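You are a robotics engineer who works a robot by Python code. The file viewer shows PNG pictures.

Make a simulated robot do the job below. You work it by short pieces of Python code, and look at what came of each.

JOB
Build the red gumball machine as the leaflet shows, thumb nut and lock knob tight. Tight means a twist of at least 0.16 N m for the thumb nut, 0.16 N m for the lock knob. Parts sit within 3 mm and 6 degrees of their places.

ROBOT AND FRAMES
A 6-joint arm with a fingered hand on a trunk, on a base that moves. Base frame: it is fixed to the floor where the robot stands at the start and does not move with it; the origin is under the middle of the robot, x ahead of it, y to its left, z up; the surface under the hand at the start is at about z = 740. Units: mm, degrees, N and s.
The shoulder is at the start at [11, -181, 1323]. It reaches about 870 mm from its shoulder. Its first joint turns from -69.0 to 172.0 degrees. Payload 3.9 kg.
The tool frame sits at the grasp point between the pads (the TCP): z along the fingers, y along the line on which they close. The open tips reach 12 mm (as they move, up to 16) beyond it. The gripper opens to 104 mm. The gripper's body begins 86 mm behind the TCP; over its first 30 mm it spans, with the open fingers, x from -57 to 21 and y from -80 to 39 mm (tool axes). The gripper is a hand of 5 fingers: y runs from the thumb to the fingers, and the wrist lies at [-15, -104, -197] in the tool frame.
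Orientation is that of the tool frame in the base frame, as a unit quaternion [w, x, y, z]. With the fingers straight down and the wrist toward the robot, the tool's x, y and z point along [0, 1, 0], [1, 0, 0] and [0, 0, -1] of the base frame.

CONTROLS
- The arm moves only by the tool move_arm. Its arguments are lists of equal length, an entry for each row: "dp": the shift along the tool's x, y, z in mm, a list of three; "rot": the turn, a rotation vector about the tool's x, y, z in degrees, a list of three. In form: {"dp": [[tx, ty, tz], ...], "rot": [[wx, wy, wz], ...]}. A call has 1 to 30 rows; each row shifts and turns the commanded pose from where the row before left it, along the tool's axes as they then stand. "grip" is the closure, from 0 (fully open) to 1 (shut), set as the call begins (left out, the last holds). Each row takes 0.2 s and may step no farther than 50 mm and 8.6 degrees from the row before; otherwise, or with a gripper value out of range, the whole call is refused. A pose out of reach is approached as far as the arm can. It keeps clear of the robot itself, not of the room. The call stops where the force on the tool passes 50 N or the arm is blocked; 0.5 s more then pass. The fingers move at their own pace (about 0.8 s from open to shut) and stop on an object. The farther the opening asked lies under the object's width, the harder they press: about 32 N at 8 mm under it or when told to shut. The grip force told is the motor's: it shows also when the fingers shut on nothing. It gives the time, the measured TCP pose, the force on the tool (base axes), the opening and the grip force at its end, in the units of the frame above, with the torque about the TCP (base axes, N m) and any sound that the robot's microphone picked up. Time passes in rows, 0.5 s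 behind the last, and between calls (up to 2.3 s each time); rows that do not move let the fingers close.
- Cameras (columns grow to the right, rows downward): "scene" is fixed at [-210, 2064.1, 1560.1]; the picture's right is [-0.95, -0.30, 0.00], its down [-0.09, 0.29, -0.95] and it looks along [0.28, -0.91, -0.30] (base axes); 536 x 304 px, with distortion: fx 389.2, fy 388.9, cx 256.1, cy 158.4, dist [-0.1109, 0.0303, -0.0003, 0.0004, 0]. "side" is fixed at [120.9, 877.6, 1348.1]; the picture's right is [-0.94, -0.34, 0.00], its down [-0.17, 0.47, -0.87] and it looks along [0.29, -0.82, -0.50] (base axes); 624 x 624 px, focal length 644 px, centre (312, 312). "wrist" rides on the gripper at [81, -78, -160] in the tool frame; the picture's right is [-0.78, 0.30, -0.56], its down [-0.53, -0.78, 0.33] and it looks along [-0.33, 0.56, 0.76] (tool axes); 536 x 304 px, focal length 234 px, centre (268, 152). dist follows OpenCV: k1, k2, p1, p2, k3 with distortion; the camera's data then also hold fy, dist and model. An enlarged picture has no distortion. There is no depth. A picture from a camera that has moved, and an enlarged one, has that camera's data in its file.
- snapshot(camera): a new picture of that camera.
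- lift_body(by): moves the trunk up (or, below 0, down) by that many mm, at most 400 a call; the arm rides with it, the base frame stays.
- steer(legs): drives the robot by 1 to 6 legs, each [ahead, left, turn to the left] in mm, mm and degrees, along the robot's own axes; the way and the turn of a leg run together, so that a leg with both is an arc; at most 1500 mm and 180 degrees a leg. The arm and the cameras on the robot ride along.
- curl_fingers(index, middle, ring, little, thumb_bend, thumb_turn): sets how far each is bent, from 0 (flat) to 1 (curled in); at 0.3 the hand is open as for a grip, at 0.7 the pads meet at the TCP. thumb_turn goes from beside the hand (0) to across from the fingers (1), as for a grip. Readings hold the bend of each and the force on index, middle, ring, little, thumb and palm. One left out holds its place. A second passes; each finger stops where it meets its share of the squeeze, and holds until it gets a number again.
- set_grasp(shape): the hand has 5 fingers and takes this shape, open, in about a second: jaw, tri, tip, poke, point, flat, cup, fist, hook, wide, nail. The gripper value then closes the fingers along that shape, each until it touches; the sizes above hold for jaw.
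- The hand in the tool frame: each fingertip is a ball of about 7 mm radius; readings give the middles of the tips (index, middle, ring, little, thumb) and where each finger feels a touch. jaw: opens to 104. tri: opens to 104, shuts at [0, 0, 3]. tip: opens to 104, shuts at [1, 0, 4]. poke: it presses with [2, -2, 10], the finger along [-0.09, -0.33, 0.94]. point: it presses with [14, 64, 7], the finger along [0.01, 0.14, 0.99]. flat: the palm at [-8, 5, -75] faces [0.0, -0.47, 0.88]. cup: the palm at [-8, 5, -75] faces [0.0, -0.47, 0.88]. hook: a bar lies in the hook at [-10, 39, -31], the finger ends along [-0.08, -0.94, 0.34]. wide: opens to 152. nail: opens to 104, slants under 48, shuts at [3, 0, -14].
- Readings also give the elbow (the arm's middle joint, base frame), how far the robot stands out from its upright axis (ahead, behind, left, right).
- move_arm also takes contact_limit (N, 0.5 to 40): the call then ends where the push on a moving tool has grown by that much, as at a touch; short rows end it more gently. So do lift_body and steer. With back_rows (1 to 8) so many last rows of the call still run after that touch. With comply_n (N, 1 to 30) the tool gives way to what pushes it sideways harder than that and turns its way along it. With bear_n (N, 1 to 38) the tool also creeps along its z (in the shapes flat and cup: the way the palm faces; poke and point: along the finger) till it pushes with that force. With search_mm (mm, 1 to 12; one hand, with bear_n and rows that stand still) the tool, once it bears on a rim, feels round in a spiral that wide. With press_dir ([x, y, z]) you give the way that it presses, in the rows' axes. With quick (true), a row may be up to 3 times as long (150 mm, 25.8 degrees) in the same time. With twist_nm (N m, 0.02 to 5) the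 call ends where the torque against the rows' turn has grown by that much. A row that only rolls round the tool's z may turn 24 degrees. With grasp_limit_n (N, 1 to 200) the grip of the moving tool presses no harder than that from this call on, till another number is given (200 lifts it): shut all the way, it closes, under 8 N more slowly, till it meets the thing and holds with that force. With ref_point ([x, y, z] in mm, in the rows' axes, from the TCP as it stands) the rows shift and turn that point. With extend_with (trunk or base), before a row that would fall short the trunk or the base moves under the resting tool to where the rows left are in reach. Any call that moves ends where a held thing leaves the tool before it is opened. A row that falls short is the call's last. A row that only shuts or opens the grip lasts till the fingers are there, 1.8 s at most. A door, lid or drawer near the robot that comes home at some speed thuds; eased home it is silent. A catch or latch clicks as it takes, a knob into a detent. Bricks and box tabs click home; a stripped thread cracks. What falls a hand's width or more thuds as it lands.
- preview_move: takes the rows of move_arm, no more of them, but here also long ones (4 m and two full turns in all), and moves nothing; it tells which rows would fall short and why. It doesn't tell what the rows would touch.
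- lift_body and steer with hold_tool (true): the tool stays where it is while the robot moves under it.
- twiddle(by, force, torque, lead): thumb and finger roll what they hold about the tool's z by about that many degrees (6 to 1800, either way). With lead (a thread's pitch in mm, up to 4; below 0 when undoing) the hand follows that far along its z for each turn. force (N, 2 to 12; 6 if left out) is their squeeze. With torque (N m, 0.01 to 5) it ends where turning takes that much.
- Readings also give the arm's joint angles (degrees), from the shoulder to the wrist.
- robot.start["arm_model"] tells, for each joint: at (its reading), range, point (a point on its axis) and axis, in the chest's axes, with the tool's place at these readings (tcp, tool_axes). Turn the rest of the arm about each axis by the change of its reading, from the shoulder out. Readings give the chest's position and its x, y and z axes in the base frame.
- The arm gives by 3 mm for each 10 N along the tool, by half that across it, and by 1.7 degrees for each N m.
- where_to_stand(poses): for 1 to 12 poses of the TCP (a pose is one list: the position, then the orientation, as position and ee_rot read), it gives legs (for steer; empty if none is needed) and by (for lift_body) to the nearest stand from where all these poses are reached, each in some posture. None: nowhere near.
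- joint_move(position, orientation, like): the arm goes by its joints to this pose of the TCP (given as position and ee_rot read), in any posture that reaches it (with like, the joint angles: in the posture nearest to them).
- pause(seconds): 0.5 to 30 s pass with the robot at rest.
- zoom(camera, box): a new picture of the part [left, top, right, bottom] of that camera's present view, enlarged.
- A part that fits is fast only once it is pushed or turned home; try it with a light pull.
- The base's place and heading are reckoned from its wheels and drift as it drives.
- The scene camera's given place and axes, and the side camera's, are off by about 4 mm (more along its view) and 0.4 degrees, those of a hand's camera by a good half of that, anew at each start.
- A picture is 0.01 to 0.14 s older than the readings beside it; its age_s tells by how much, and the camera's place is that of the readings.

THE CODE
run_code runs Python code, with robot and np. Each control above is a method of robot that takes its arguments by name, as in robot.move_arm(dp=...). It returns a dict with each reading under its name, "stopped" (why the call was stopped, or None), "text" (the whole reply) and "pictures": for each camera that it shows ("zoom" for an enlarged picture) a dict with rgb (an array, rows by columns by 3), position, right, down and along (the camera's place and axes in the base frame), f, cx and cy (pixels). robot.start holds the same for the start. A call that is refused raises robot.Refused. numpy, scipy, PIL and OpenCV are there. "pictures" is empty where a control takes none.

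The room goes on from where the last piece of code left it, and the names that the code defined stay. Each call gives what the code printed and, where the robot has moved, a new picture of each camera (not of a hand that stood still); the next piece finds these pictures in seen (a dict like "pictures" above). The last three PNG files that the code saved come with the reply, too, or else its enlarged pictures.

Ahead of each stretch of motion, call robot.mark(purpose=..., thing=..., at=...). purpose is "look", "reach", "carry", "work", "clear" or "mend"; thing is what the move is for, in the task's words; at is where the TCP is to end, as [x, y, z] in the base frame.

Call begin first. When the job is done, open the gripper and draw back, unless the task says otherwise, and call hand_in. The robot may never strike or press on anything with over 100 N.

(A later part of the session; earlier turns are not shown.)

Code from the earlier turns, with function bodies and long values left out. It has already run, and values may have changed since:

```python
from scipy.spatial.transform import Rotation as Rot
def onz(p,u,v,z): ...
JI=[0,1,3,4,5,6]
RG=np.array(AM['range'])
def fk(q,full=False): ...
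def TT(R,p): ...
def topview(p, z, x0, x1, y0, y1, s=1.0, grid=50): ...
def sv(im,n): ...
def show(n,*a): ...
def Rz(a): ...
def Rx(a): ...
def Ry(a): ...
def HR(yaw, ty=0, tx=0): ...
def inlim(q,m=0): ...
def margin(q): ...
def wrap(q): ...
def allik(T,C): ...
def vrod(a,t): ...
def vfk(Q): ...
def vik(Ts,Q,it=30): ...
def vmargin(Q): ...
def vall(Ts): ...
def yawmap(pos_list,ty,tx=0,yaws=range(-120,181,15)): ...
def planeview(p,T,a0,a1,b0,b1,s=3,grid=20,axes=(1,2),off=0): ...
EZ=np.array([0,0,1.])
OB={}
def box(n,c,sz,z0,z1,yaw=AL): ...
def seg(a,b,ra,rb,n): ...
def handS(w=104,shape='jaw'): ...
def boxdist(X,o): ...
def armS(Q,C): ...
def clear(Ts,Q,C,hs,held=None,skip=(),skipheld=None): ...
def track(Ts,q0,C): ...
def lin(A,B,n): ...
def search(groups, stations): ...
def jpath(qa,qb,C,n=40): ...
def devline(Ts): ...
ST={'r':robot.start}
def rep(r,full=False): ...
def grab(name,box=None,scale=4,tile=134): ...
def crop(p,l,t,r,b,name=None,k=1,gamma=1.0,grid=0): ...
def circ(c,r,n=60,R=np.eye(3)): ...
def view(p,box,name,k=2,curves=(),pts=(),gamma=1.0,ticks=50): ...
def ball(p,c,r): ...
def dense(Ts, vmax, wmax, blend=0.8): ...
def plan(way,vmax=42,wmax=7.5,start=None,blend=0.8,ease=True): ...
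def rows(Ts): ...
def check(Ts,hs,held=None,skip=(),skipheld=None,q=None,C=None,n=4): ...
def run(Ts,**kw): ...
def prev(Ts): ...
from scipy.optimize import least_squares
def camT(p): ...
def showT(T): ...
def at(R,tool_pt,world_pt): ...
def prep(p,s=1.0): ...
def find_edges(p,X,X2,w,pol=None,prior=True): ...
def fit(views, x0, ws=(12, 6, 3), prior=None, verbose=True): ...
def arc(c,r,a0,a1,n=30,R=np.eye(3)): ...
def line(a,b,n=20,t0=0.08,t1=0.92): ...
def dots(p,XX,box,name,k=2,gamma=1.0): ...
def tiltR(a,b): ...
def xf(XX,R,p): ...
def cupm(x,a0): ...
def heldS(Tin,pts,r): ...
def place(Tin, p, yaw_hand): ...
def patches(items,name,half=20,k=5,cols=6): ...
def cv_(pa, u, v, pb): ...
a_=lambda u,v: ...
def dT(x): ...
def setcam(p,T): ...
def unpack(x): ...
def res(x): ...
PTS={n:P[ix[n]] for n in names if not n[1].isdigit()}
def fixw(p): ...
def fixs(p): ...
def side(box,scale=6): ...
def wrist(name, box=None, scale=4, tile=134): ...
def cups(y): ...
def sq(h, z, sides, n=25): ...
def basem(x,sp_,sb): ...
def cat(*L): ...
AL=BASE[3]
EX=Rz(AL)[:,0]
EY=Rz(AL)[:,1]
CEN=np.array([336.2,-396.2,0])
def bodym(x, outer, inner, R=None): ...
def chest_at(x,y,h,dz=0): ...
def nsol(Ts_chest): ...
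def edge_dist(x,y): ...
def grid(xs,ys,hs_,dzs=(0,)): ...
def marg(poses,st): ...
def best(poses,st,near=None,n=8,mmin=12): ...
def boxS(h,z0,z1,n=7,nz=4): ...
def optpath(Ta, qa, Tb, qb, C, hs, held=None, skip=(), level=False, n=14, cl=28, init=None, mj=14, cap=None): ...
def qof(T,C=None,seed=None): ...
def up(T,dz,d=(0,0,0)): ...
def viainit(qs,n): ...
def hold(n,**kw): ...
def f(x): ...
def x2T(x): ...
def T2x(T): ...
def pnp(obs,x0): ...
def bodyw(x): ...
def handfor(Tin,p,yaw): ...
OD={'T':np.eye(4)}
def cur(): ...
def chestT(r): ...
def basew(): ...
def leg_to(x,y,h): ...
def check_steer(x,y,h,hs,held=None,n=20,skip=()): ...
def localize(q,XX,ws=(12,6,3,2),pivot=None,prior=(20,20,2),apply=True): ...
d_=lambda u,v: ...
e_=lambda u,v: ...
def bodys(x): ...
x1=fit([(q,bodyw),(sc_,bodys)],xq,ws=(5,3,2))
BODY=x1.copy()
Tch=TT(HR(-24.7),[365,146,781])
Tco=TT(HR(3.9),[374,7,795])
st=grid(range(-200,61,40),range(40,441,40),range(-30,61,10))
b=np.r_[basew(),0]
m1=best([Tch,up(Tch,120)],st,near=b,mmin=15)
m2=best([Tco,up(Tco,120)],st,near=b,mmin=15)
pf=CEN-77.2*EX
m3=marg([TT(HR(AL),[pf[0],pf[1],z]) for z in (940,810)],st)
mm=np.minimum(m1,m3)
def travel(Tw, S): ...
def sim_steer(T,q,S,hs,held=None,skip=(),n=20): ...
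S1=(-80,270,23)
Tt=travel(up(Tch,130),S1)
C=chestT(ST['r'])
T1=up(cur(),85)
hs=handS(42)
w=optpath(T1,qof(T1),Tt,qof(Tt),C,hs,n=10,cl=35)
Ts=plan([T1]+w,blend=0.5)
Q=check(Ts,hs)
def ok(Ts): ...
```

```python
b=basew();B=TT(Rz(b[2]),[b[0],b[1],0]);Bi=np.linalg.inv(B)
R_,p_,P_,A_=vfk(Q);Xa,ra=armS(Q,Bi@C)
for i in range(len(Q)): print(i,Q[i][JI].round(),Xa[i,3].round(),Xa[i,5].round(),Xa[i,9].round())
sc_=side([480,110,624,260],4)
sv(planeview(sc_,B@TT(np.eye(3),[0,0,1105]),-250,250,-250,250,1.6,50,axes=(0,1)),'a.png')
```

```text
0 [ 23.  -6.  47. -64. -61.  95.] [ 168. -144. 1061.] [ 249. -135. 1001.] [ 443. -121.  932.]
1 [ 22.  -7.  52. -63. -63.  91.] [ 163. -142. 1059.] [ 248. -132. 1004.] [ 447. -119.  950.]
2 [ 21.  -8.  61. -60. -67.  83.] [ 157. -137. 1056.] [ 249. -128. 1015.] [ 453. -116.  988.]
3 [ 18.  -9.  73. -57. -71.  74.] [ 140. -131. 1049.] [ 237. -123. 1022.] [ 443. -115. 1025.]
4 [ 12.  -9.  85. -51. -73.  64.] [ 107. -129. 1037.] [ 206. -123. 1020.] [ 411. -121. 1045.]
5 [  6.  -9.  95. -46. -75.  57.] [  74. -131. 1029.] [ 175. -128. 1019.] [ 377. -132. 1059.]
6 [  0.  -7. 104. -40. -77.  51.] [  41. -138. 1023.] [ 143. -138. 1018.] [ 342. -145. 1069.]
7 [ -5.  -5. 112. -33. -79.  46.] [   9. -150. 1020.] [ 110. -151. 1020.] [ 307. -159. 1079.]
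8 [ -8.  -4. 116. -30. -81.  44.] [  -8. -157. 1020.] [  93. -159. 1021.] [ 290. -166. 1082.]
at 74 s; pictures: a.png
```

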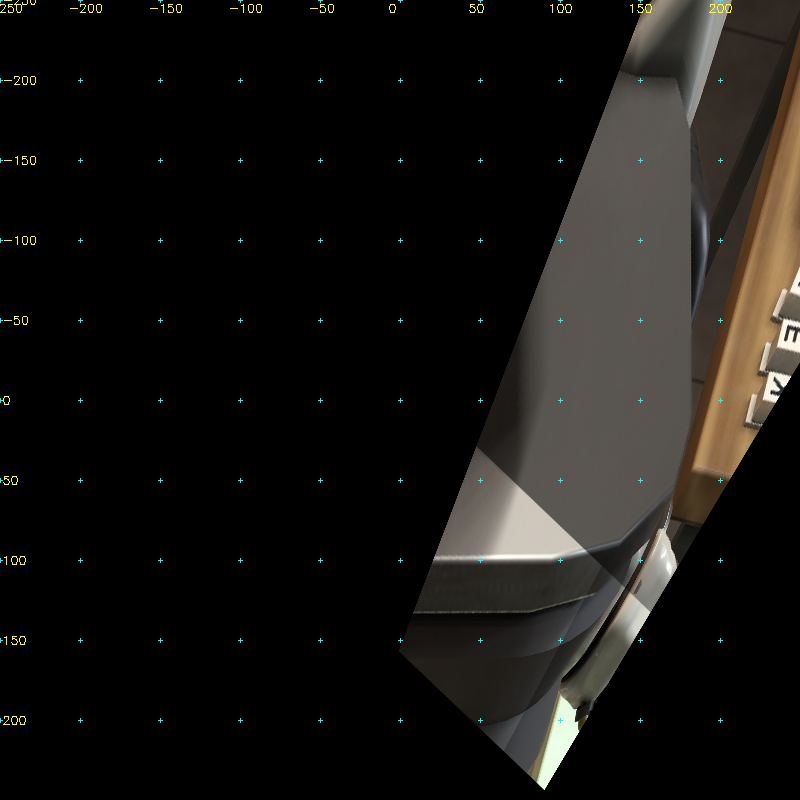

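```python
import re
qn=np.array(ST['r']['joint angles']);Tn=cur();E=np.linalg.inv(C@fk(qn))@Tn
LIM=[]
for q1 in (-40,-20,-5,5,12,20,30,45):
    qa=np.array([q1,22,0,95,-20,-70,50.]);qb=qa.copy();qb[1]=-22
    Qp=np.vstack([qn+(np.r_[25,22,qa[2:]]-qn)*np.linspace(0,1,5)[:,None],(np.r_[25,22,qa[2:]]+(qa-np.r_[25,22,qa[2:]])*np.linspace(0,1,4)[1:,None]),qa+(qb-qa)*np.linspace(0,1,23)[1:,None]])
    Tp=[C@fk(q_)@E for q_ in Qp];dp,ro=rows(Tp);t=robot.preview_move(dp=dp,rot=ro)['text']
    m=re.search(r'\(row (\d+): ([^;]*)',t)
    if m: i=int(m.group(1));print(q1,Qp[i][1].round(1),m.group(2),armS(Qp[i:i+1],Bi@C)[0][0,3].round())
    else: print(q1,t[:60])
```

```text
-40 -4.0 the arm would meet the robot's body [-179. -156. 1079.]
-20 0.0 the arm would meet the robot's body [ -75. -179. 1030.]
-5 0.0 the arm would meet the robot's body [  11. -180. 1019.]
5 -6.0 the arm would meet the robot's body [  69. -145. 1026.]
12 -12.0 the arm would meet the robot's body [ 107. -111. 1041.]
20 -12.0 the arm would meet the robot's body [ 149. -111. 1057.]
30 -14.0 the arm would meet the robot's body [ 197. -100. 1088.]
45 -18.0 the arm would meet the robot's body [ 254.  -78. 1150.]
at 74 s; pictures: scene, wrist, side
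```

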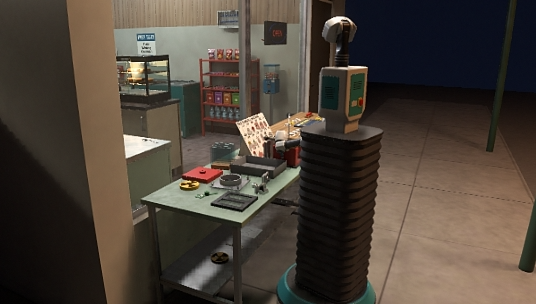

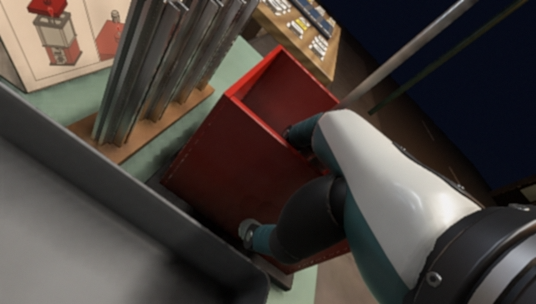

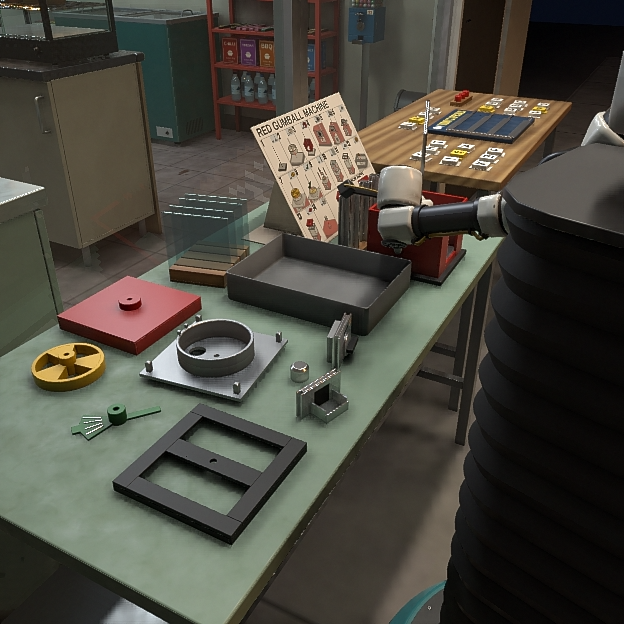

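```python
def selfm(Q): return Q[:,1]-np.interp(Q[:,0],[-40,-20,-5,5,12,20,30,45,70],[-2,2,2,-4,-10,-10,-12,-16,-20])
_vm=vmargin
def vmargin(Q): return np.minimum(_vm(Q),selfm(Q)*2.2+2)
import inspect
_opt=optpath
def optpath(Ta,qa,Tb,qb,C,hs,held=None,skip=(),level=False,n=12,cl=32,init=None,mj=14):
    obs=[o for k,o in OB.items() if k not in skip]
    Qs=np.array(qa)+(np.array(qb)-qa)*np.linspace(0,1,n)[:,None] if init is None else init
    n=len(Qs);ups=[Ta[2,:3],Tb[2,:3]];UP=ups[0]+(ups[1]-ups[0])*np.linspace(0,1,n)[:,None];UP/=np.linalg.norm(UP,axis=1,keepdims=True)
    S=hs if held is None else np.vstack([hs,held])
    def node(Q):
        R,p,_,_=vfk(Q);R=C[:3,:3]@R;p=p@C[:3,:3].T+C[:3,3]
        X=np.einsum('nij,kj->nki',R,S[:,:3])+p[:,None];Xa,ra=armS(Q,C)
        X=np.concatenate([X,Xa],1);rr=np.r_[S[:,3],ra+8]
        return R,p,np.stack([(boxdist(X,o)-rr).min(1) for o in obs],1)
    _,_,De=node(Qs[[0,-1]]);t=np.linspace(0,1,n)[:,None]
    need=np.minimum(cl,np.minimum(De[0]+t*n*14,De[1]+(1-t)*n*14))
    def feats(Q):
        R,p,D=node(Q)
        F=np.c_[p,R.reshape(-1,9)*170,Q[:,JI]*1.2]
        mg=np.minimum(Q[:,JI]-RG[JI,0],RG[JI,1]-Q[:,JI])
        pen=np.c_[np.maximum(0,mj-mg)*10,np.maximum(0,5-selfm(Q))*20,np.maximum(0,Q[:,1]-72)*10,np.maximum(0,Q[:,5]+24)*8,np.maximum(0,32-Q[:,3])*8,np.maximum(0,need-D)*6,(R[:,2,:]-UP)*(3000 if level else 60)]
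        return F,pen
    def unp(x):
        Q=Qs.copy();Q[1:-1,JI]=x.reshape(-1,6);return Q
    def resv(F,pen): return np.r_[np.diff(F,axis=0).ravel()*0.6,np.diff(F,2,axis=0).ravel()*1.0,pen[1:-1].ravel()]
    def jac(x):
        Q=unp(x);F,pen=feats(Q);r0=resv(F,pen);J=np.zeros((len(r0),len(x)))
        for j,k in enumerate(JI):
            Q2=Q.copy();Q2[:,k]+=0.05;F2,p2=feats(Q2)
            for i in range(1,n-1):
                Fi=F.copy();Fi[i]=F2[i];pi=pen.copy();pi[i]=p2[i];J[:,(i-1)*6+j]=(resv(Fi,pi)-r0)/0.05
        return J
    s=least_squares(lambda x:resv(*feats(unp(x))),Qs[1:-1,JI].ravel(),jac,max_nfev=60,x_scale=5.0)
    Q=unp(s.x);R,p,_,_=vfk(Q);out=[C@TT(a,b) for a,b in zip(R,p)]
    Ea=np.linalg.inv(out[0])@Ta;Eb=np.linalg.inv(out[-1])@Tb;Es=[Ea]+lin(Ea,Eb,n-1);out=[a@e for a,e in zip(out,Es)]
    if level:
        for T,u in zip(out,UP):
            a=T[:3,:3]@u;T[:3,:3]=Rot.from_rotvec(np.cross(a,EZ)).as_matrix()@T[:3,:3]
    return out[1:-1]+[Tb]
b=np.r_[basew(),0]
m1=best([Tch,up(Tch,120)],st,near=b,mmin=14)
m2=best([Tco,up(Tco,120)],st,near=b,mmin=14)
m3=marg([TT(HR(AL),[pf[0],pf[1],z]) for z in (940,810)],st)
mm=np.minimum(m2,m3);print([(st[i],round(mm[i])) for i in np.argsort(-mm)[:6]])
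```

```text
[((-160, 360, 10, 0), 23), ((-160, 400, 0, 0), 18), ((-120, 440, 0, 0), 25), ((-200, 320, 10, 0), 18), ((-200, 280, 20, 0), 25), ((-160, 440, 0, 0), 26), ((-160, 400, 10, 0), 30), ((-200, 240, 20, 0), 17)]
[((-80, 280, -10, 0), 16), ((-40, 360, -20, 0), 24), ((0, 360, -20, 0), 22), ((-80, 320, -10, 0), 26), ((-80, 360, -20, 0), 21), ((-40, 320, -10, 0), 21), ((-120, 280, -10, 0), 16), ((-40, 360, -10, 0), 34)]
[((-200, 200, 0, 0), 17), ((-160, 240, 0, 0), 16), ((-120, 240, 0, 0), 15), ((-160, 200, 0, 0), 13), ((-120, 200, 0, 0), 10), ((-200, 200, 10, 0), 6)]
at 74 s; pictures: none, as the robot has not moved
```

```python
S1=(-200,280,20)
Tt=travel(up(Tch,140),S1);showT(Tt)
T1=up(cur(),85);hs=handS(42)
w=optpath(T1,qof(T1),Tt,qof(Tt),C,hs,n=10,cl=35)
Ts=plan([T1]+w,blend=0.5);Q=check(Ts,hs);lg=sim_steer(Tt,Q[-1],S1,hs)
```

```text
[284.33, -329.87, 921.0] [176.8, 33.81, 0.0]
rows 7 ikerr 0.0 margin 8 maxstep 14 min|q6| 61 qend [ 12.   3.  94. -22. -80.  43.] [(3.1, 'h:wallL', 0), (11.8, 'h:tray', 0), (23.0, 'h:cup', 0), (28.6, 'h:wallF', 0)]
steer [-176.   120.4   43.6] clear (35.3, 'h:rod', 0.0) edge 313
at 74 s; pictures: none, as the robot has not moved
```

```python
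if ok(Ts):
    robot.mark(purpose='reach',thing='chute plate',at=Tch[:3,3].tolist())
    r=run(Ts)
    r=rep(robot.steer(legs=[check_steer(*S1,hs)]))
    r=rep(robot.set_grasp(shape='tri'));print(r['fingertips'])
    q=wrist('c1');crop(q,0,0,1500,1216,'a.png',0.9)
```

```text
t76.0 stop: None pos [281.4, -333.3, 919.1] F [-0.7, -0.7, 0.8] M [0.03, -0.04, 0.01] w 41.4 ff 0.0 q [11.4, 3.3, 0.0, 94.7, -22.1, -78.5, 43.4] base [-30.5, 156.5, -24.0]
  err [-1.5 -1.6 -1.9] [-0.2, -0.44, 0.35]
steer [-176.   120.4   43.6] clear (34.6, 'h:wallL', np.float64(0.11)) edge 313
t78.7 stop: None pos [363.3, 144.5, 917.6] F [-0.6, -0.6, -0.2] M [0.02, 0.01, 0.03] w 41.4 ff 0.2 q [11.4, 3.3, 0.0, 94.5, -22.3, -78.5, 43.6] base [-197.2, 285.6, 19.5]
t79.6 stop: None pos [363.5, 144.3, 917.8] F [-0.1, -0.8, 0.9] M [0.02, 0.04, 0.02] w 95.2 ff 0.2 q [11.5, 3.3, 0.0, 94.5, -22.3, -78.5, 43.6] base [-197.2, 285.7, 19.5]
[[9.4, 54.4, 4.0], [-7.9, 58.6, 3.7], [-24.9, -7.5, -53.2], [-36.8, -9.1, -57.3], [0.5, -59.0, 1.6]]
at 80 s; pictures: scene, wrist, side, a.png
```

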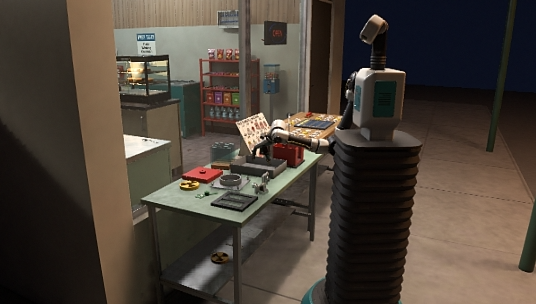

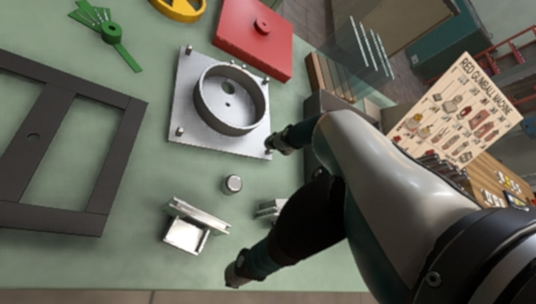

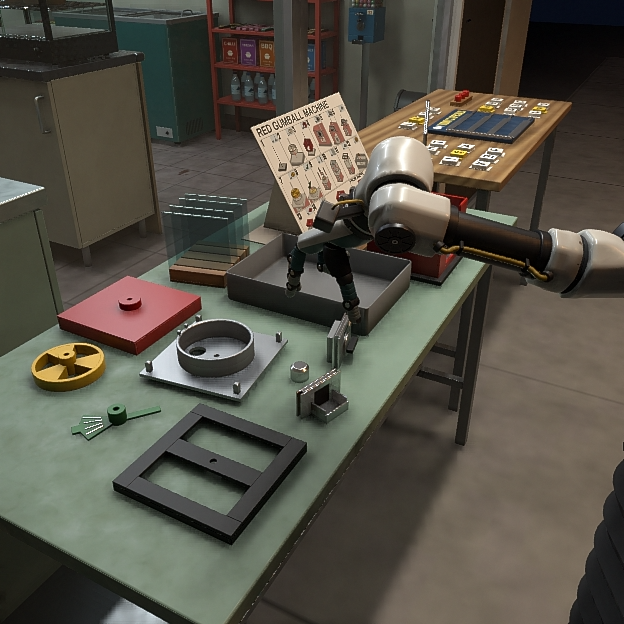

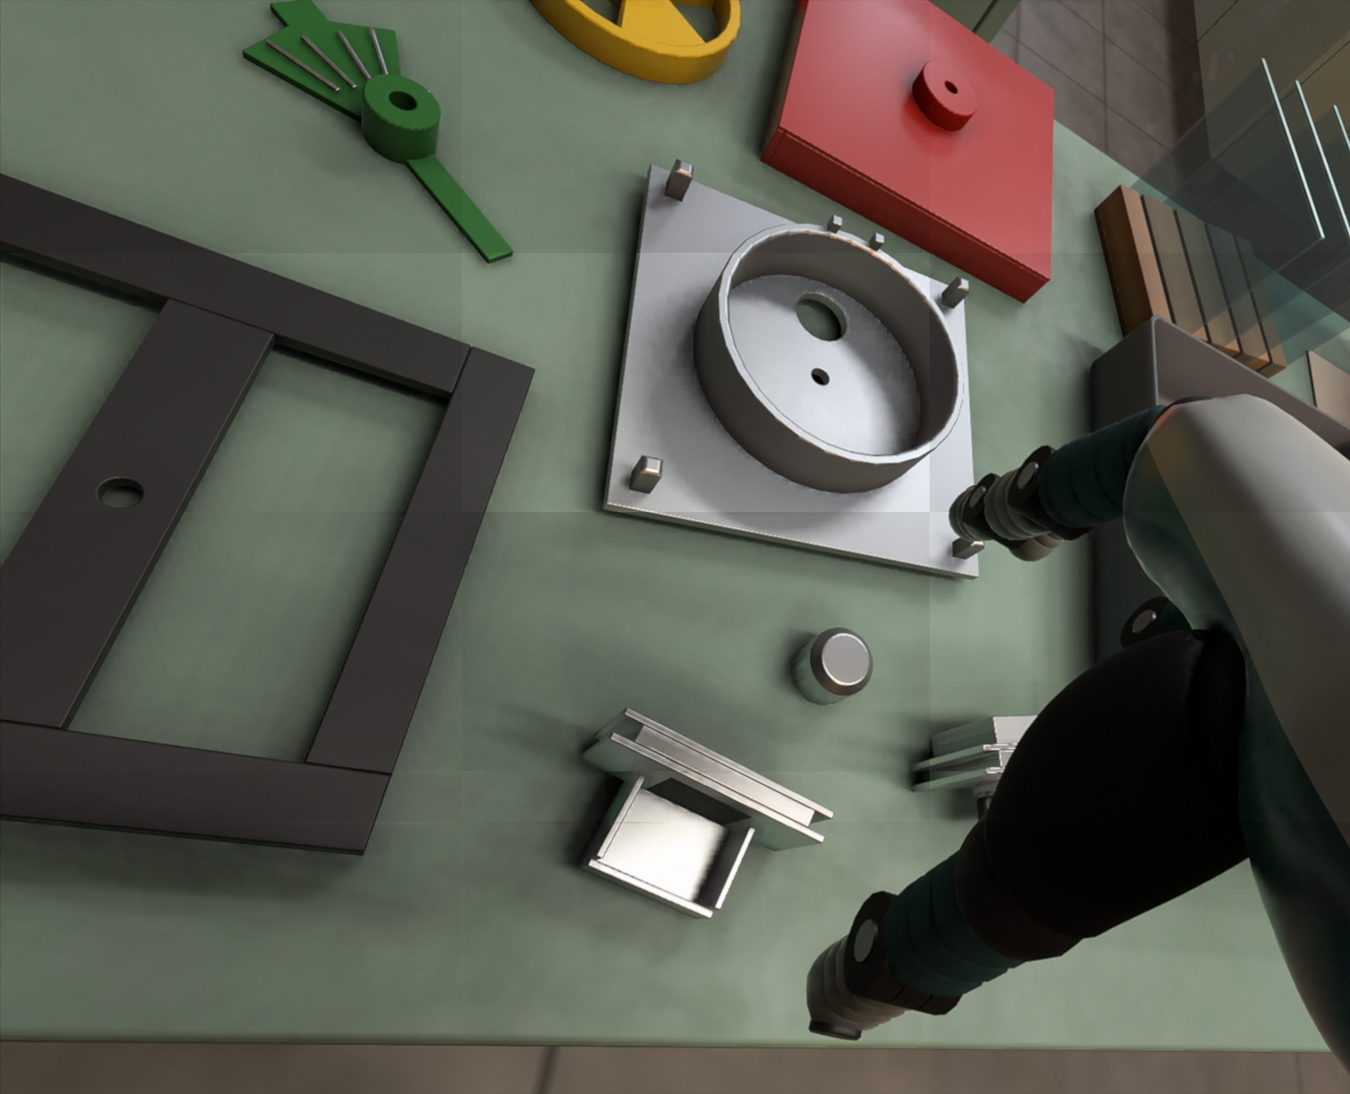

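```python
d_=lambda u,v:(u/0.9,v/0.9)
pp={k:onz(q,*d_(*v),785.3) for k,v in dict(FL=(610,738),FR=(822,842),BL=(628,709),BR=(833,815)).items()};print(pp)
cc=np.mean(list(pp.values()),0);yaw=np.degrees(np.arctan2(*(pp['FL']+pp['BL']-pp['FR']-pp['BR'])[[1,0]]))-90;print(cc,yaw)
def platem(x,D,which):
    t,hl,h=D;L=[]
    E={'tf':line([-t,-hl,0],[-t,hl,0],24,.03,.97),'tb':line([t,-hl,0],[t,hl,0],24,.03,.97),
       'tfL':line([-t,hl,0],[-t,12,0],14,.05,.95),'tbL':line([t,hl,0],[t,18,0],14,.05,.95),
       'vFL':line([-t,hl,0],[-t,hl,-h],16),'vFR':line([-t,-hl,0],[-t,-hl,-h],16),'vBL':line([t,hl,0],[t,hl,-h],16),'vBR':line([t,-hl,0],[t,-hl,-h],16),
       'bfL':line([-t,hl,-h],[-t,24,-h],10),'bfR':line([-t,-hl,-h],[-t,-24,-h],10),'bf':line([-t,hl,-h],[-t,-hl,-h],20)}
    return xf(cat(*[E[k] for k in which]),tiltR(x[4],x[5])@Rz(x[3]),x[:3])
f=lambda x:platem(np.r_[x[:4],0,0],x[4:7],['tf','tb','vFR','vBL','bfR','bfL'])
x=fit([(q,f)],np.r_[cc,yaw,5.5,42,43.3],ws=(4,2),prior=[5,5,.2,3,1,1,.5]);dots(q,f(x)[0],[620,760,960,1040],'a.png',3.5)
xC=x.copy()
for n,uv in dict(hophole=(820,377),framehole=(120,492),lidhole=(951,87),brushhole=(402,100)).items(): print(n,onz(q,*d_(*uv),PTS[n][2])-PTS[n])
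```

```text
{'FL': array([376. , 191.8, 785.3]), 'FR': array([342.2, 116.5, 785.3]), 'BL': array([385.7, 187. , 785.3]), 'BR': array([351.5, 112.1, 785.3])}
[363.9 151.8 785.3] -24.35074626557423
fit [364.1, 151.71, 785.3, -24.18, 5.65, 41.72, 45.6] sd [0.04, 0.1, 0.14, 0.08, 0.03, 0.1, 0.53] n 105 med 0.17 inl 0.93
hophole [-1.2  8.2  0. ]
framehole [-2.3  7.1  0. ]
lidhole [ 0.1 10.5  0. ]
brushhole [-2.1  9.1  0. ]
at 80 s; pictures: a.png
```

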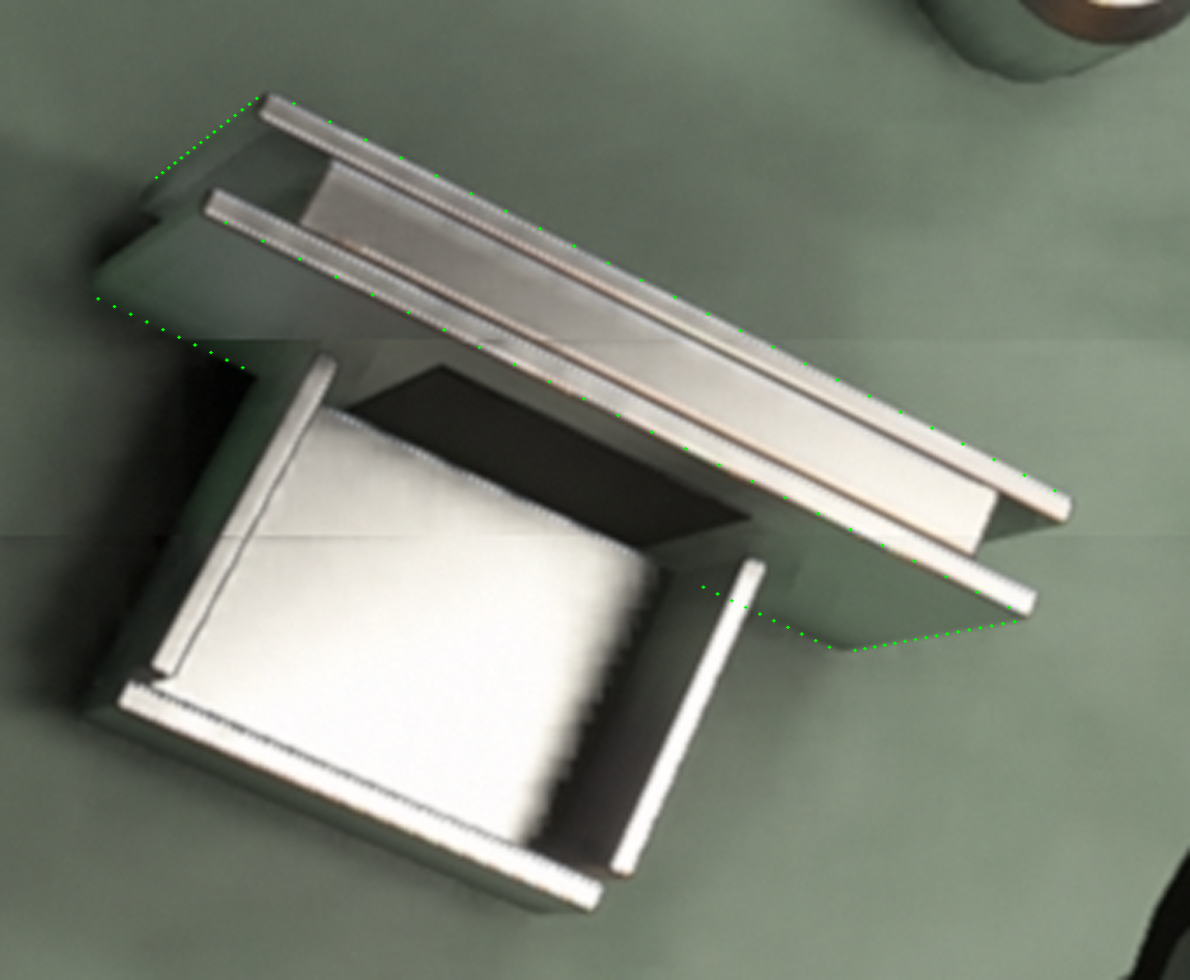

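```python
def loc_pts(q,obs):
    A=np.array([onz(q,*uv,X[2])[:2] for X,uv in obs]);Bp=np.array([X[:2] for X,uv in obs]);a,b=A-A.mean(0),Bp-Bp.mean(0)
    th=np.degrees(np.arctan2(np.sum(a[:,0]*b[:,1]-a[:,1]*b[:,0]),np.sum(a*b)));R=Rz(th)
    D=TT(R,np.r_[Bp.mean(0)-R[:2,:2]@A.mean(0),0]);print('loc',round(th,2),(Bp-A).mean(0),'res',(A@R[:2,:2].T+D[:2,3]-Bp).round(1).tolist())
    OD['T']=D@OD['T'];q.update(setcam(q,D@camT(q)));q['T']=D@q['T'];return D
D=loc_pts(q,[(PTS[n],d_(*uv)) for n,uv in dict(hophole=(820,377),framehole=(120,492),lidhole=(951,87),brushhole=(402,100)).items()])
Tc_=D@x2T(np.r_[xC[:4],0,0]);print(T2x(Tc_))
CH=[5.65,41.8,44]
Tg=at(HR(T2x(Tc_)[3]),[-5,0,3.3],Tc_[:3,3]+[0,0,-9])
r=rep(robot.set_grasp(shape='jaw'))
Ts=plan([up(Tg,30),Tg],vmax=32,blend=0.3);check(Ts,handS(40),skip=('chute',))
if ok(Ts):
    r=run(Ts,grip=0.62)
    q=wrist('c2',[100,80,400,304]);f=lambda x:platem(x,CH,['tfL','tbL','vFL','bfL','vBL'])
    x=fit([(q,f)],T2x(Tc_),ws=(8,4,2),prior=[3,3,1,1,.1,.1]);dots(q,f(x)[0],[200,100,1000,896],'a.png',1.3);print(np.linalg.inv(q['T'])@np.r_[x[:3],1])
```

```text
loc -0.51 [ 1.4 -8.7] res [[-0.5, -0.2], [0.3, -0.3], [0.1, 0.3], [0.2, 0.1]]
[365.2 145.1 785.3 -24.7   0.    0. ]
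t80.8 stop: None pos [363.4, 144.4, 917.6] F [-0.2, 0.2, 0.2] M [0.0, 0.01, 0.02] w 100.2 ff 0.0 q [11.5, 3.3, 0.0, 94.5, -22.2, -78.5, 43.6] base [-197.2, 285.7, 19.5]
rows 6 ikerr 0.0 margin 25 maxstep 6 min|q6| 54 qend [ 12.   2.  67. -28. -54.  56.] [(19.3, 'h:knob', 6), (28.6, 'h:table', 6), (43.6, 'h:coin', 6), (74.1, 'h:hopper', 6)]
t82.5 stop: None pos [366.4, 154.2, 780.5] F [0.8, -0.7, 0.1] M [0.03, -0.03, 0.0] w 39.8 ff 0.1 q [11.6, 1.8, 0.0, 67.4, -28.6, -54.1, 55.8] base [-197.2, 285.7, 19.5]
  err [-1.1  0.7  1. ] [0.15, -0.17, 0.11]
fit [366.69, 142.74, 780.64, -25.05, 0.02, 2.07] sd [0.28, 0.32, 0.73, 0.26, 0.09, 0.18] n 71 med 0.30 inl 0.77
[-6.7  3.6 -0.   1. ]
at 83 s; pictures: scene, wrist, side, a.png
```

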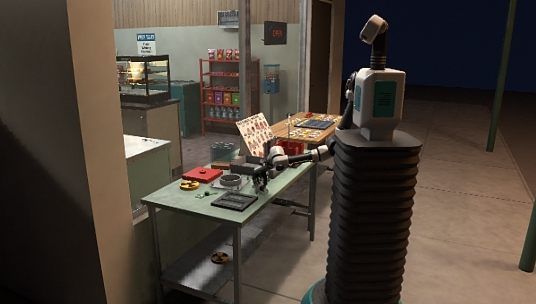

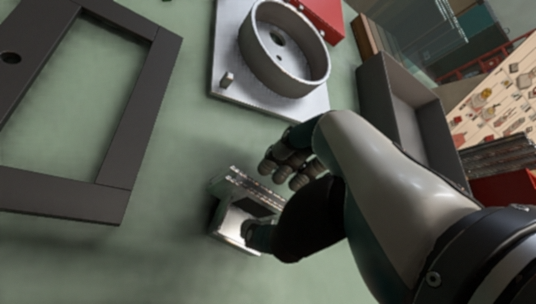

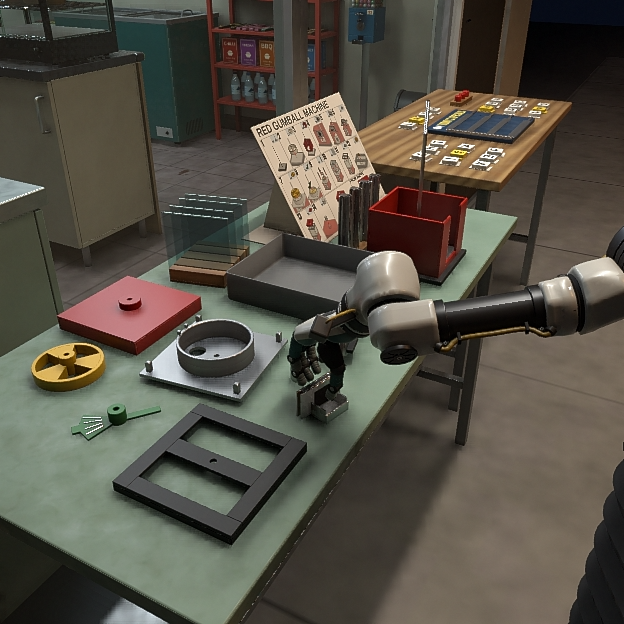

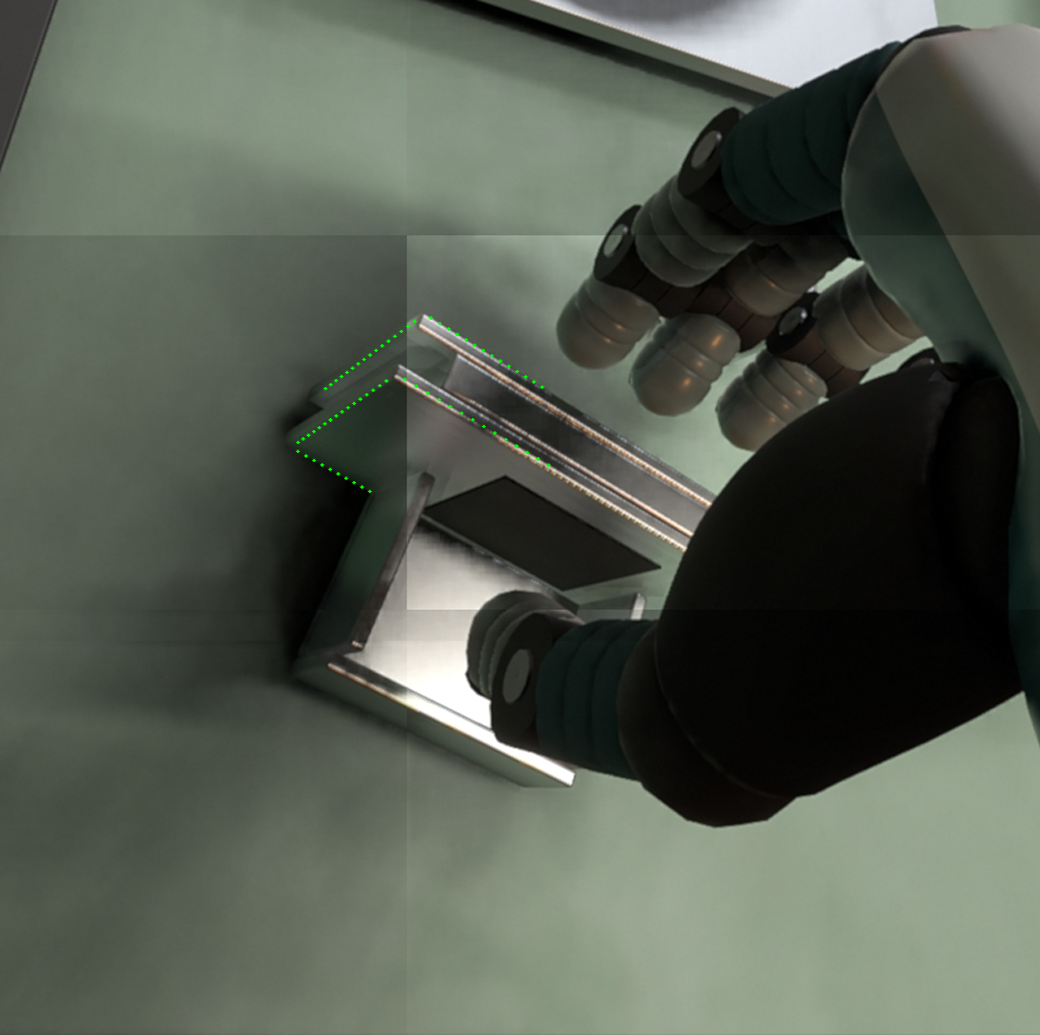

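```python
f=lambda x:platem(x,CH,['tfL','tbL','vFL','bfL','vBL'])
x=fit([(q,f)],T2x(Tc_),ws=(4,2),prior=[3,3,.02,1,.005,.005]);print(np.linalg.inv(q['T'])@np.r_[x[:3],1])
r=hold(1,grip=1.0,grasp_limit_n=14);r=hold(2);print(r['finger forces'],r['fingertips'])
Tin=np.linalg.inv(q['T'])@x2T(x)
robot.mark(purpose='carry',thing='chute plate',at=[pf[0],pf[1],812])
S2=(-180,210,0)
Tslot=TT(Rz(AL),[pf[0],pf[1],873.6+44+12])
Tt=travel(Tslot@np.linalg.inv(Tin),S2);showT(Tt)
plS=heldS(Tin,[[a,b,c_] for a in (-30,0) for b in (-38,0,38) for c_ in (-4,-40)],6)
OB.pop('chute',None)
r=run(plan([up(cur(),60)],vmax=25));print(r['finger forces'])
q=wrist('c3',[100,80,400,304]);sc_=side([280,330,370,420])
x0=T2x(q['T']@Tin);dots(q,f(x0)[0],[200,100,1000,896],'a.png',1.3);dots(sc_,platem(x0,CH,['vFL','vBL','tf','bf','vFR'])[0],[0,0,540,540],'b.png',2,gamma=0.8)
```

```text
fit [366.26, 144.91, 785.3, -22.28, 0.0, 0.0] sd [0.25, 0.08, 0.01, 0.43, 0.0, 0.0] n 65 med 0.57 inl 0.86
[-4.9  2.4 -4.7  1. ]
t84.7 stop: None pos [366.4, 154.1, 780.5] F [0.0, 0.2, 0.0] M [0.03, -0.01, 0.01] w 6.0 ff 13.8 q [11.6, 1.8, 0.0, 67.4, -28.7, -54.1, 55.8] base [-197.2, 285.7, 19.5]
t85.2 stop: None pos [366.3, 154.2, 780.6] F [0.3, -0.2, -0.4] M [-0.05, -0.06, 0.01] w 6.2 ff 13.8 q [11.6, 1.8, 0.0, 67.4, -28.6, -54.1, 55.8] base [-197.2, 285.7, 19.5]
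[8.8, 3.1, 1.5, 0.1, 13.4, 0.0] [[6.1, 8.9, 4.0], [-11.2, 8.5, 3.9], [-27.6, 5.0, -0.3], [-42.5, 4.9, -12.3], [1.3, -13.0, 2.5]]
[411.86, -128.17, 924.94] [-116.72, -136.91, -0.33]
t86.5 stop: None pos [366.7, 153.9, 839.6] F [-0.1, -0.5, -0.2] M [-0.02, 0.01, -0.01] w 5.9 ff 13.4 q [11.1, 1.9, 0.0, 80.1, -25.2, -65.3, 49.2] base [-197.2, 285.7, 19.5]
  err [ 0.6  0.4 -1.1] [-0.07, 0.41, 0.04]
[8.5, 3.2, 1.8, 0.1, 13.4, 0.0]
at 87 s; pictures: scene, wrist, side, a.png, b.png
```

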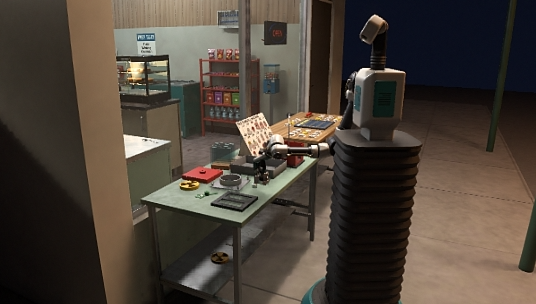

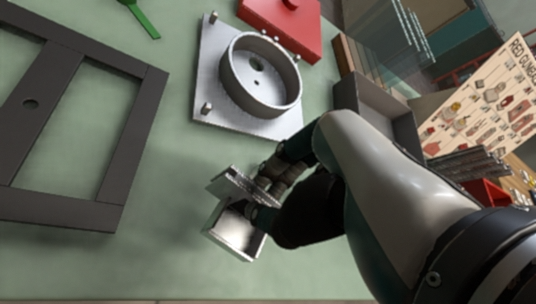

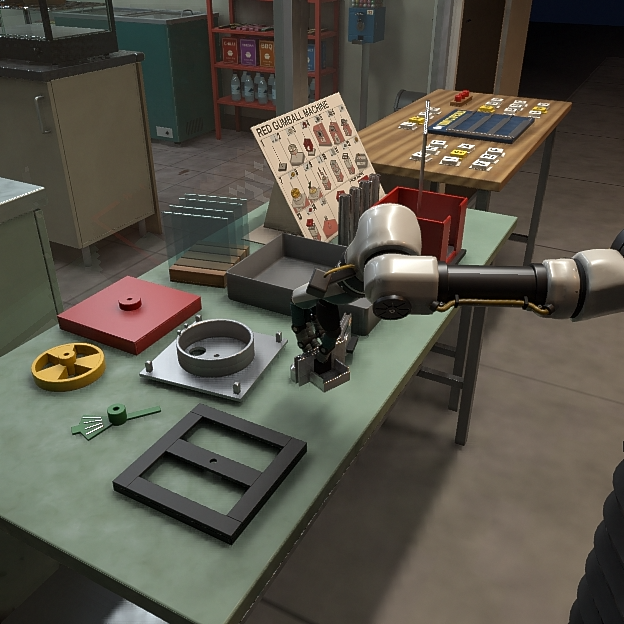

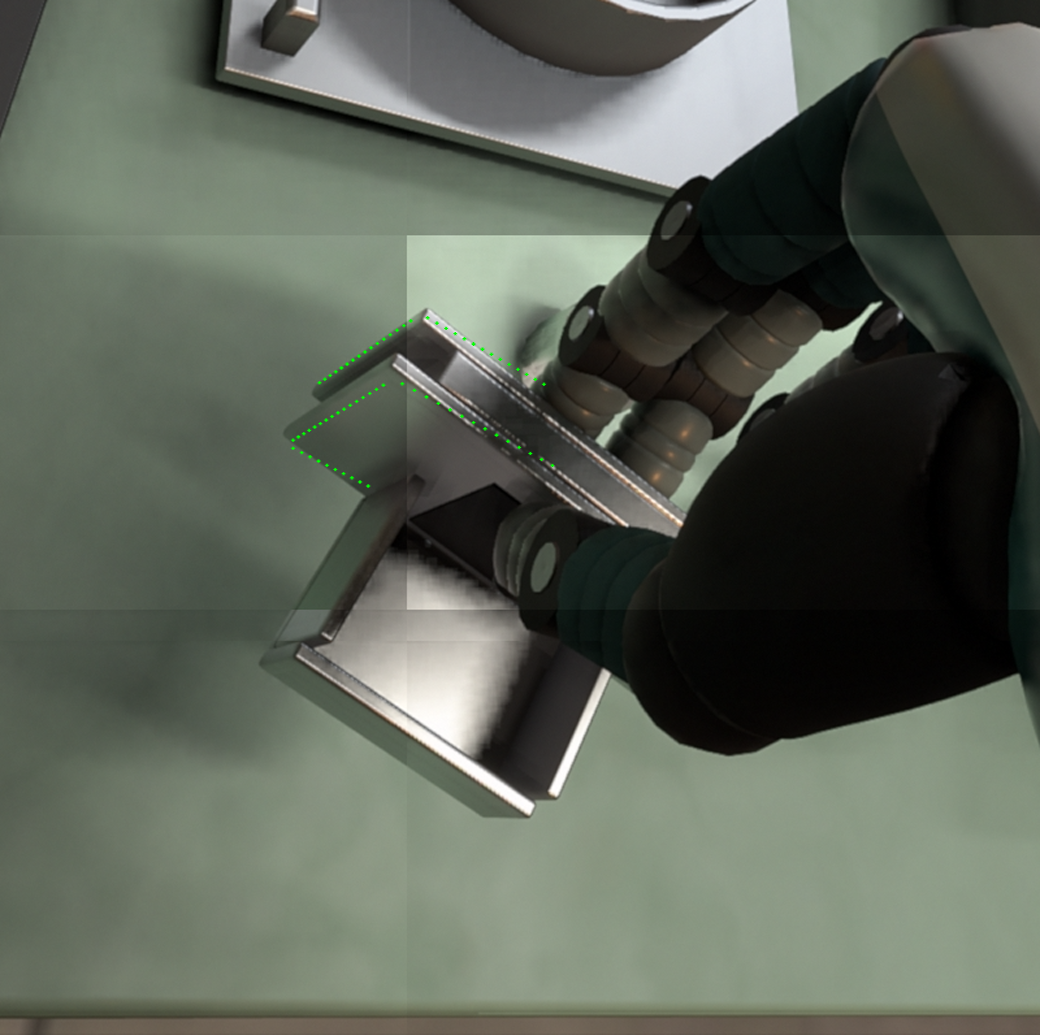

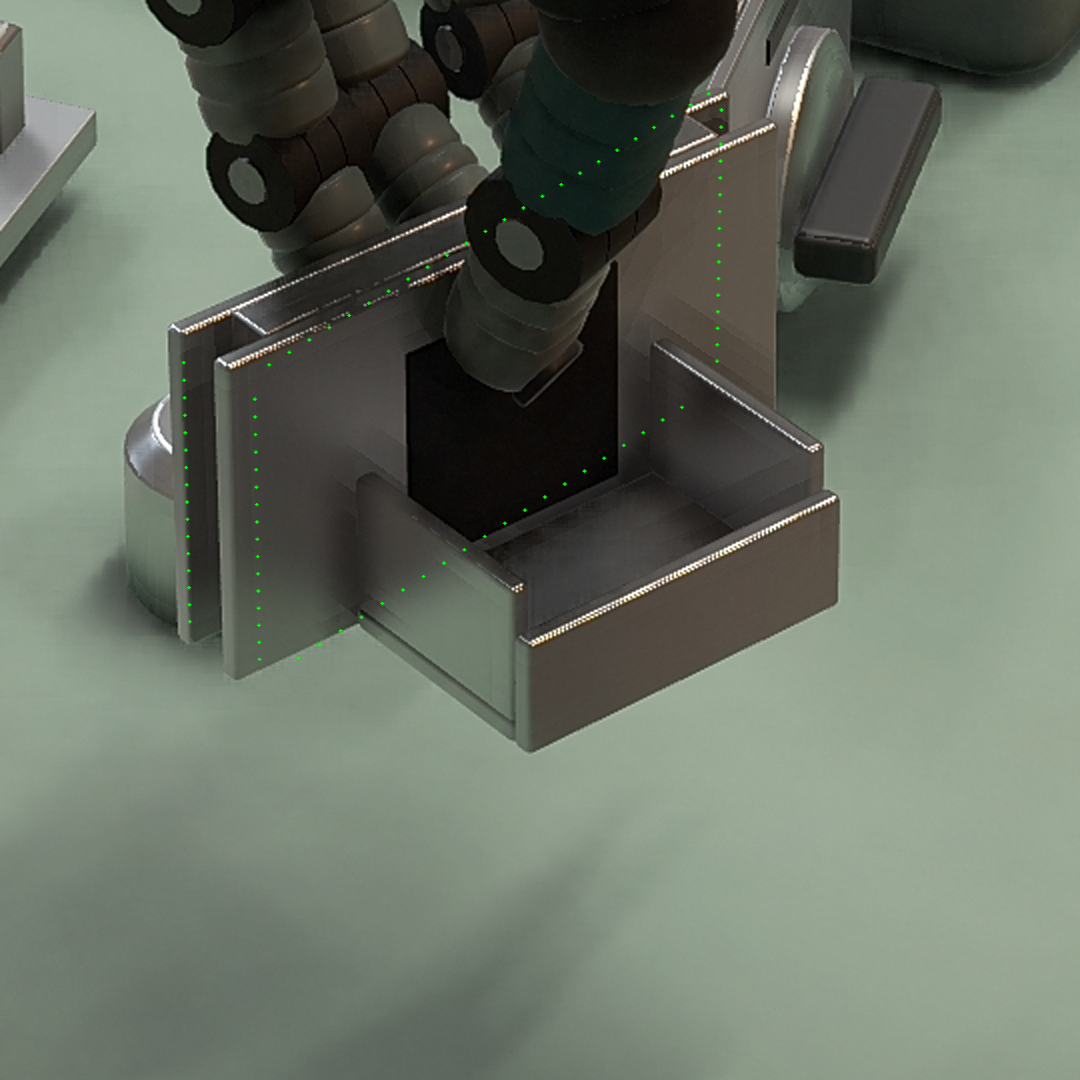

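```python
t_,hl,h_=CH;e_=lambda u,v:(u/2,v/2);d_=lambda u,v:(u/1.3+200,v/1.3+100)
x=pnp([(sc_,[-t_,hl,0],e_(230,368)),(sc_,[-t_,hl,-h_],e_(236,681)),(sc_,[t_,hl,0],e_(168,327)),(sc_,[-t_,-hl,0],e_(777,126)),(q,[-t_,hl,0],d_(391,364)),(q,[t_,hl,0],d_(429,308)),(q,[-t_,hl,-h_],d_(283,434))],x0)
fs=lambda x:platem(x[:6],x[6:9],['vBL','tb','vFR','bfL','tf']);fw=lambda x:platem(x[:6],x[6:9],['tfL','tbL','vFL','bfL','vBL'])
x=fit([(q,fw),(sc_,fs)],np.r_[x,CH],ws=(4,2),prior=[9,9,9,9,9,9,.1,.3,1])
dots(q,fw(x)[0],[350,280,800,620],'a.png',2.5);dots(sc_,fs(x)[0],[50,20,450,400],'b.png',2.5,gamma=0.8)
CH=list(x[6:9]);Tin=np.linalg.inv(q['T'])@x2T(x[:6]);showT(Tin)
Tt=travel(Tslot@np.linalg.inv(Tin),S2);showT(Tt);print(nsol((np.linalg.inv(chest_at(*S2))@Tslot@np.linalg.inv(Tin))[None]),nsol((np.linalg.inv(chest_at(*S2))@up(Tslot,-115)@np.linalg.inv(Tin))[None]))
```

```text
pnp [363.07, 147.85, 844.25, -31.0, 0.47, 0.63] 2.9
fit [362.72, 148.15, 844.26, -31.1, 1.57, 1.9, 5.35, 41.56, 42.82] sd [0.1, 0.34, 0.22, 0.31, 0.24, 0.16, 0.04, 0.17, 0.19] n 151 med 0.29 inl 0.92
[-3.98, -2.53, -4.7] [-118.51, -132.92, -1.81]
[416.31, -128.04, 924.96] [104.81, 144.13, 2.09]
(array([[  7.2,  53.7,   0. ,  73.3,  62.8, -49. , -16.3]]), array([31.3])) (array([[ 22. ,  40.8,   0. ,  43. ,  64.8, -42.2, -43. ]]), array([23.]))
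at 87 s; pictures: a.png, b.png
```

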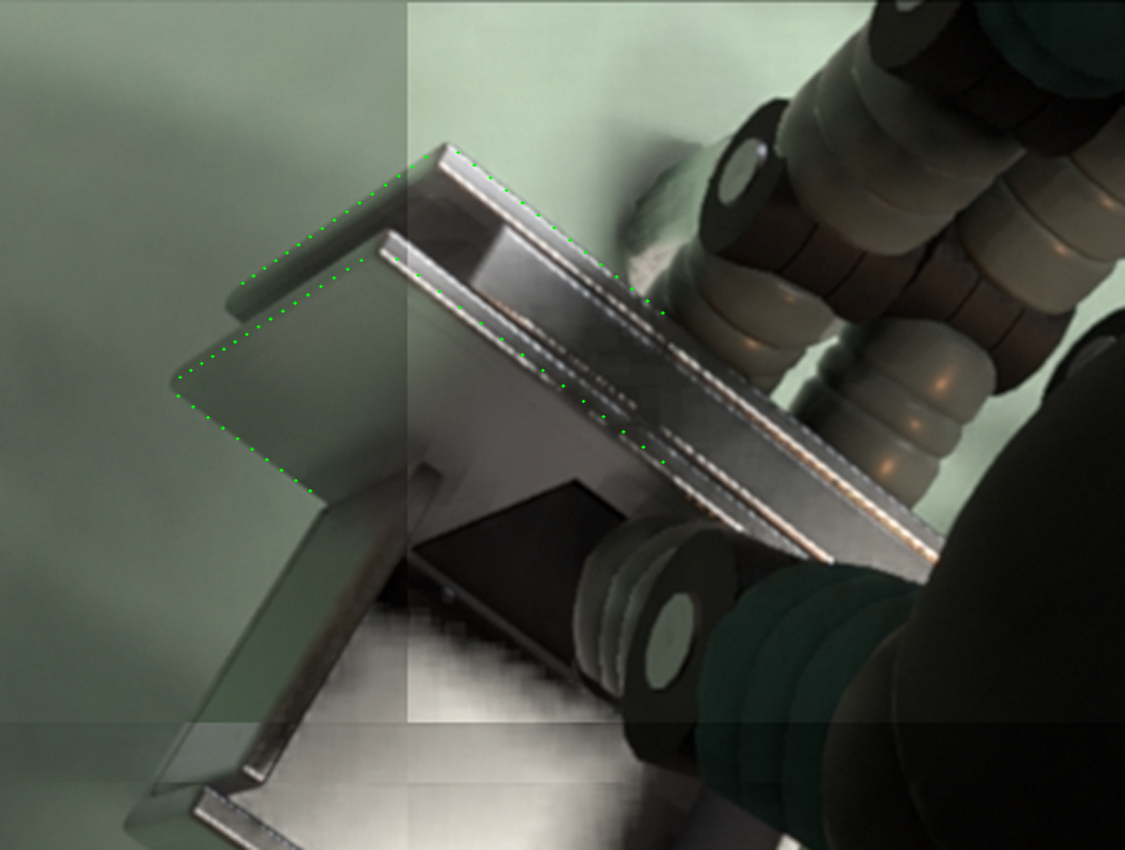

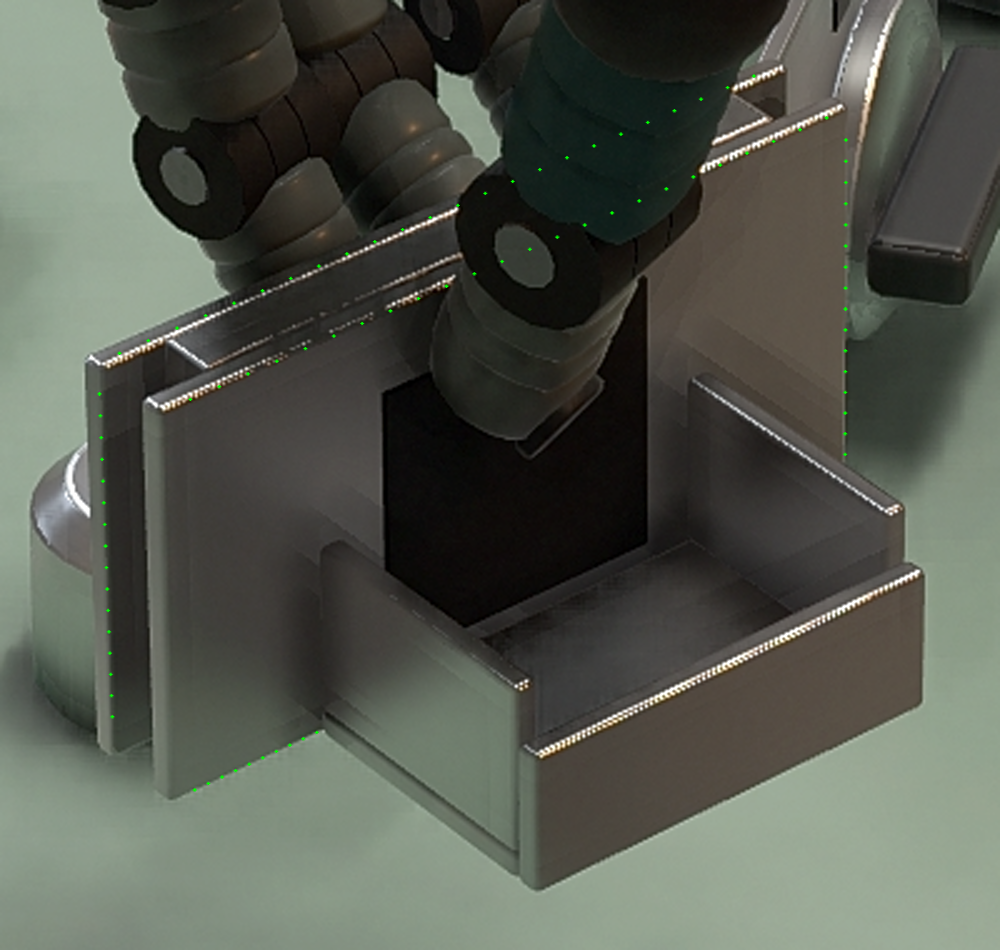

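```python
CH=[5.65,41.8,43.5]
Tin=np.linalg.inv(q['T'])@x2T(np.array([363.07,147.85,844.25,-31.0,0.47,0.63]))
Tslot=TT(Rz(AL),[pf[0],pf[1],873.6+43.5+14])
Tt=travel(Tslot@np.linalg.inv(Tin),S2);C=chestT(ST['r']);hs=handS(11)
w=optpath(cur(),np.array(ST['r']['joint angles']),Tt,qof(Tt),C,hs,plS,level=True,n=8,cl=40)
Ts=plan(w,blend=0.4);Q=check(Ts,hs,plS);lg=sim_steer(Tt,Q[-1],S2,hs,plS,n=40)
```

```text
rows 9 ikerr 0.0 margin 25 maxstep 12 min|q6| 51 qend [  7.  54.  73.  63. -51. -16.] [(34.6, 'p:coin', 2), (56.2, 'p:knob', 1), (58.1, 'p:table', 0), (64.0, 'p:frame', 0)]
steer [  4.7 -75.8 -19.3] clear (1.3, 'h:rod', 0.82) edge 467
at 87 s; pictures: none, as the robot has not moved
```

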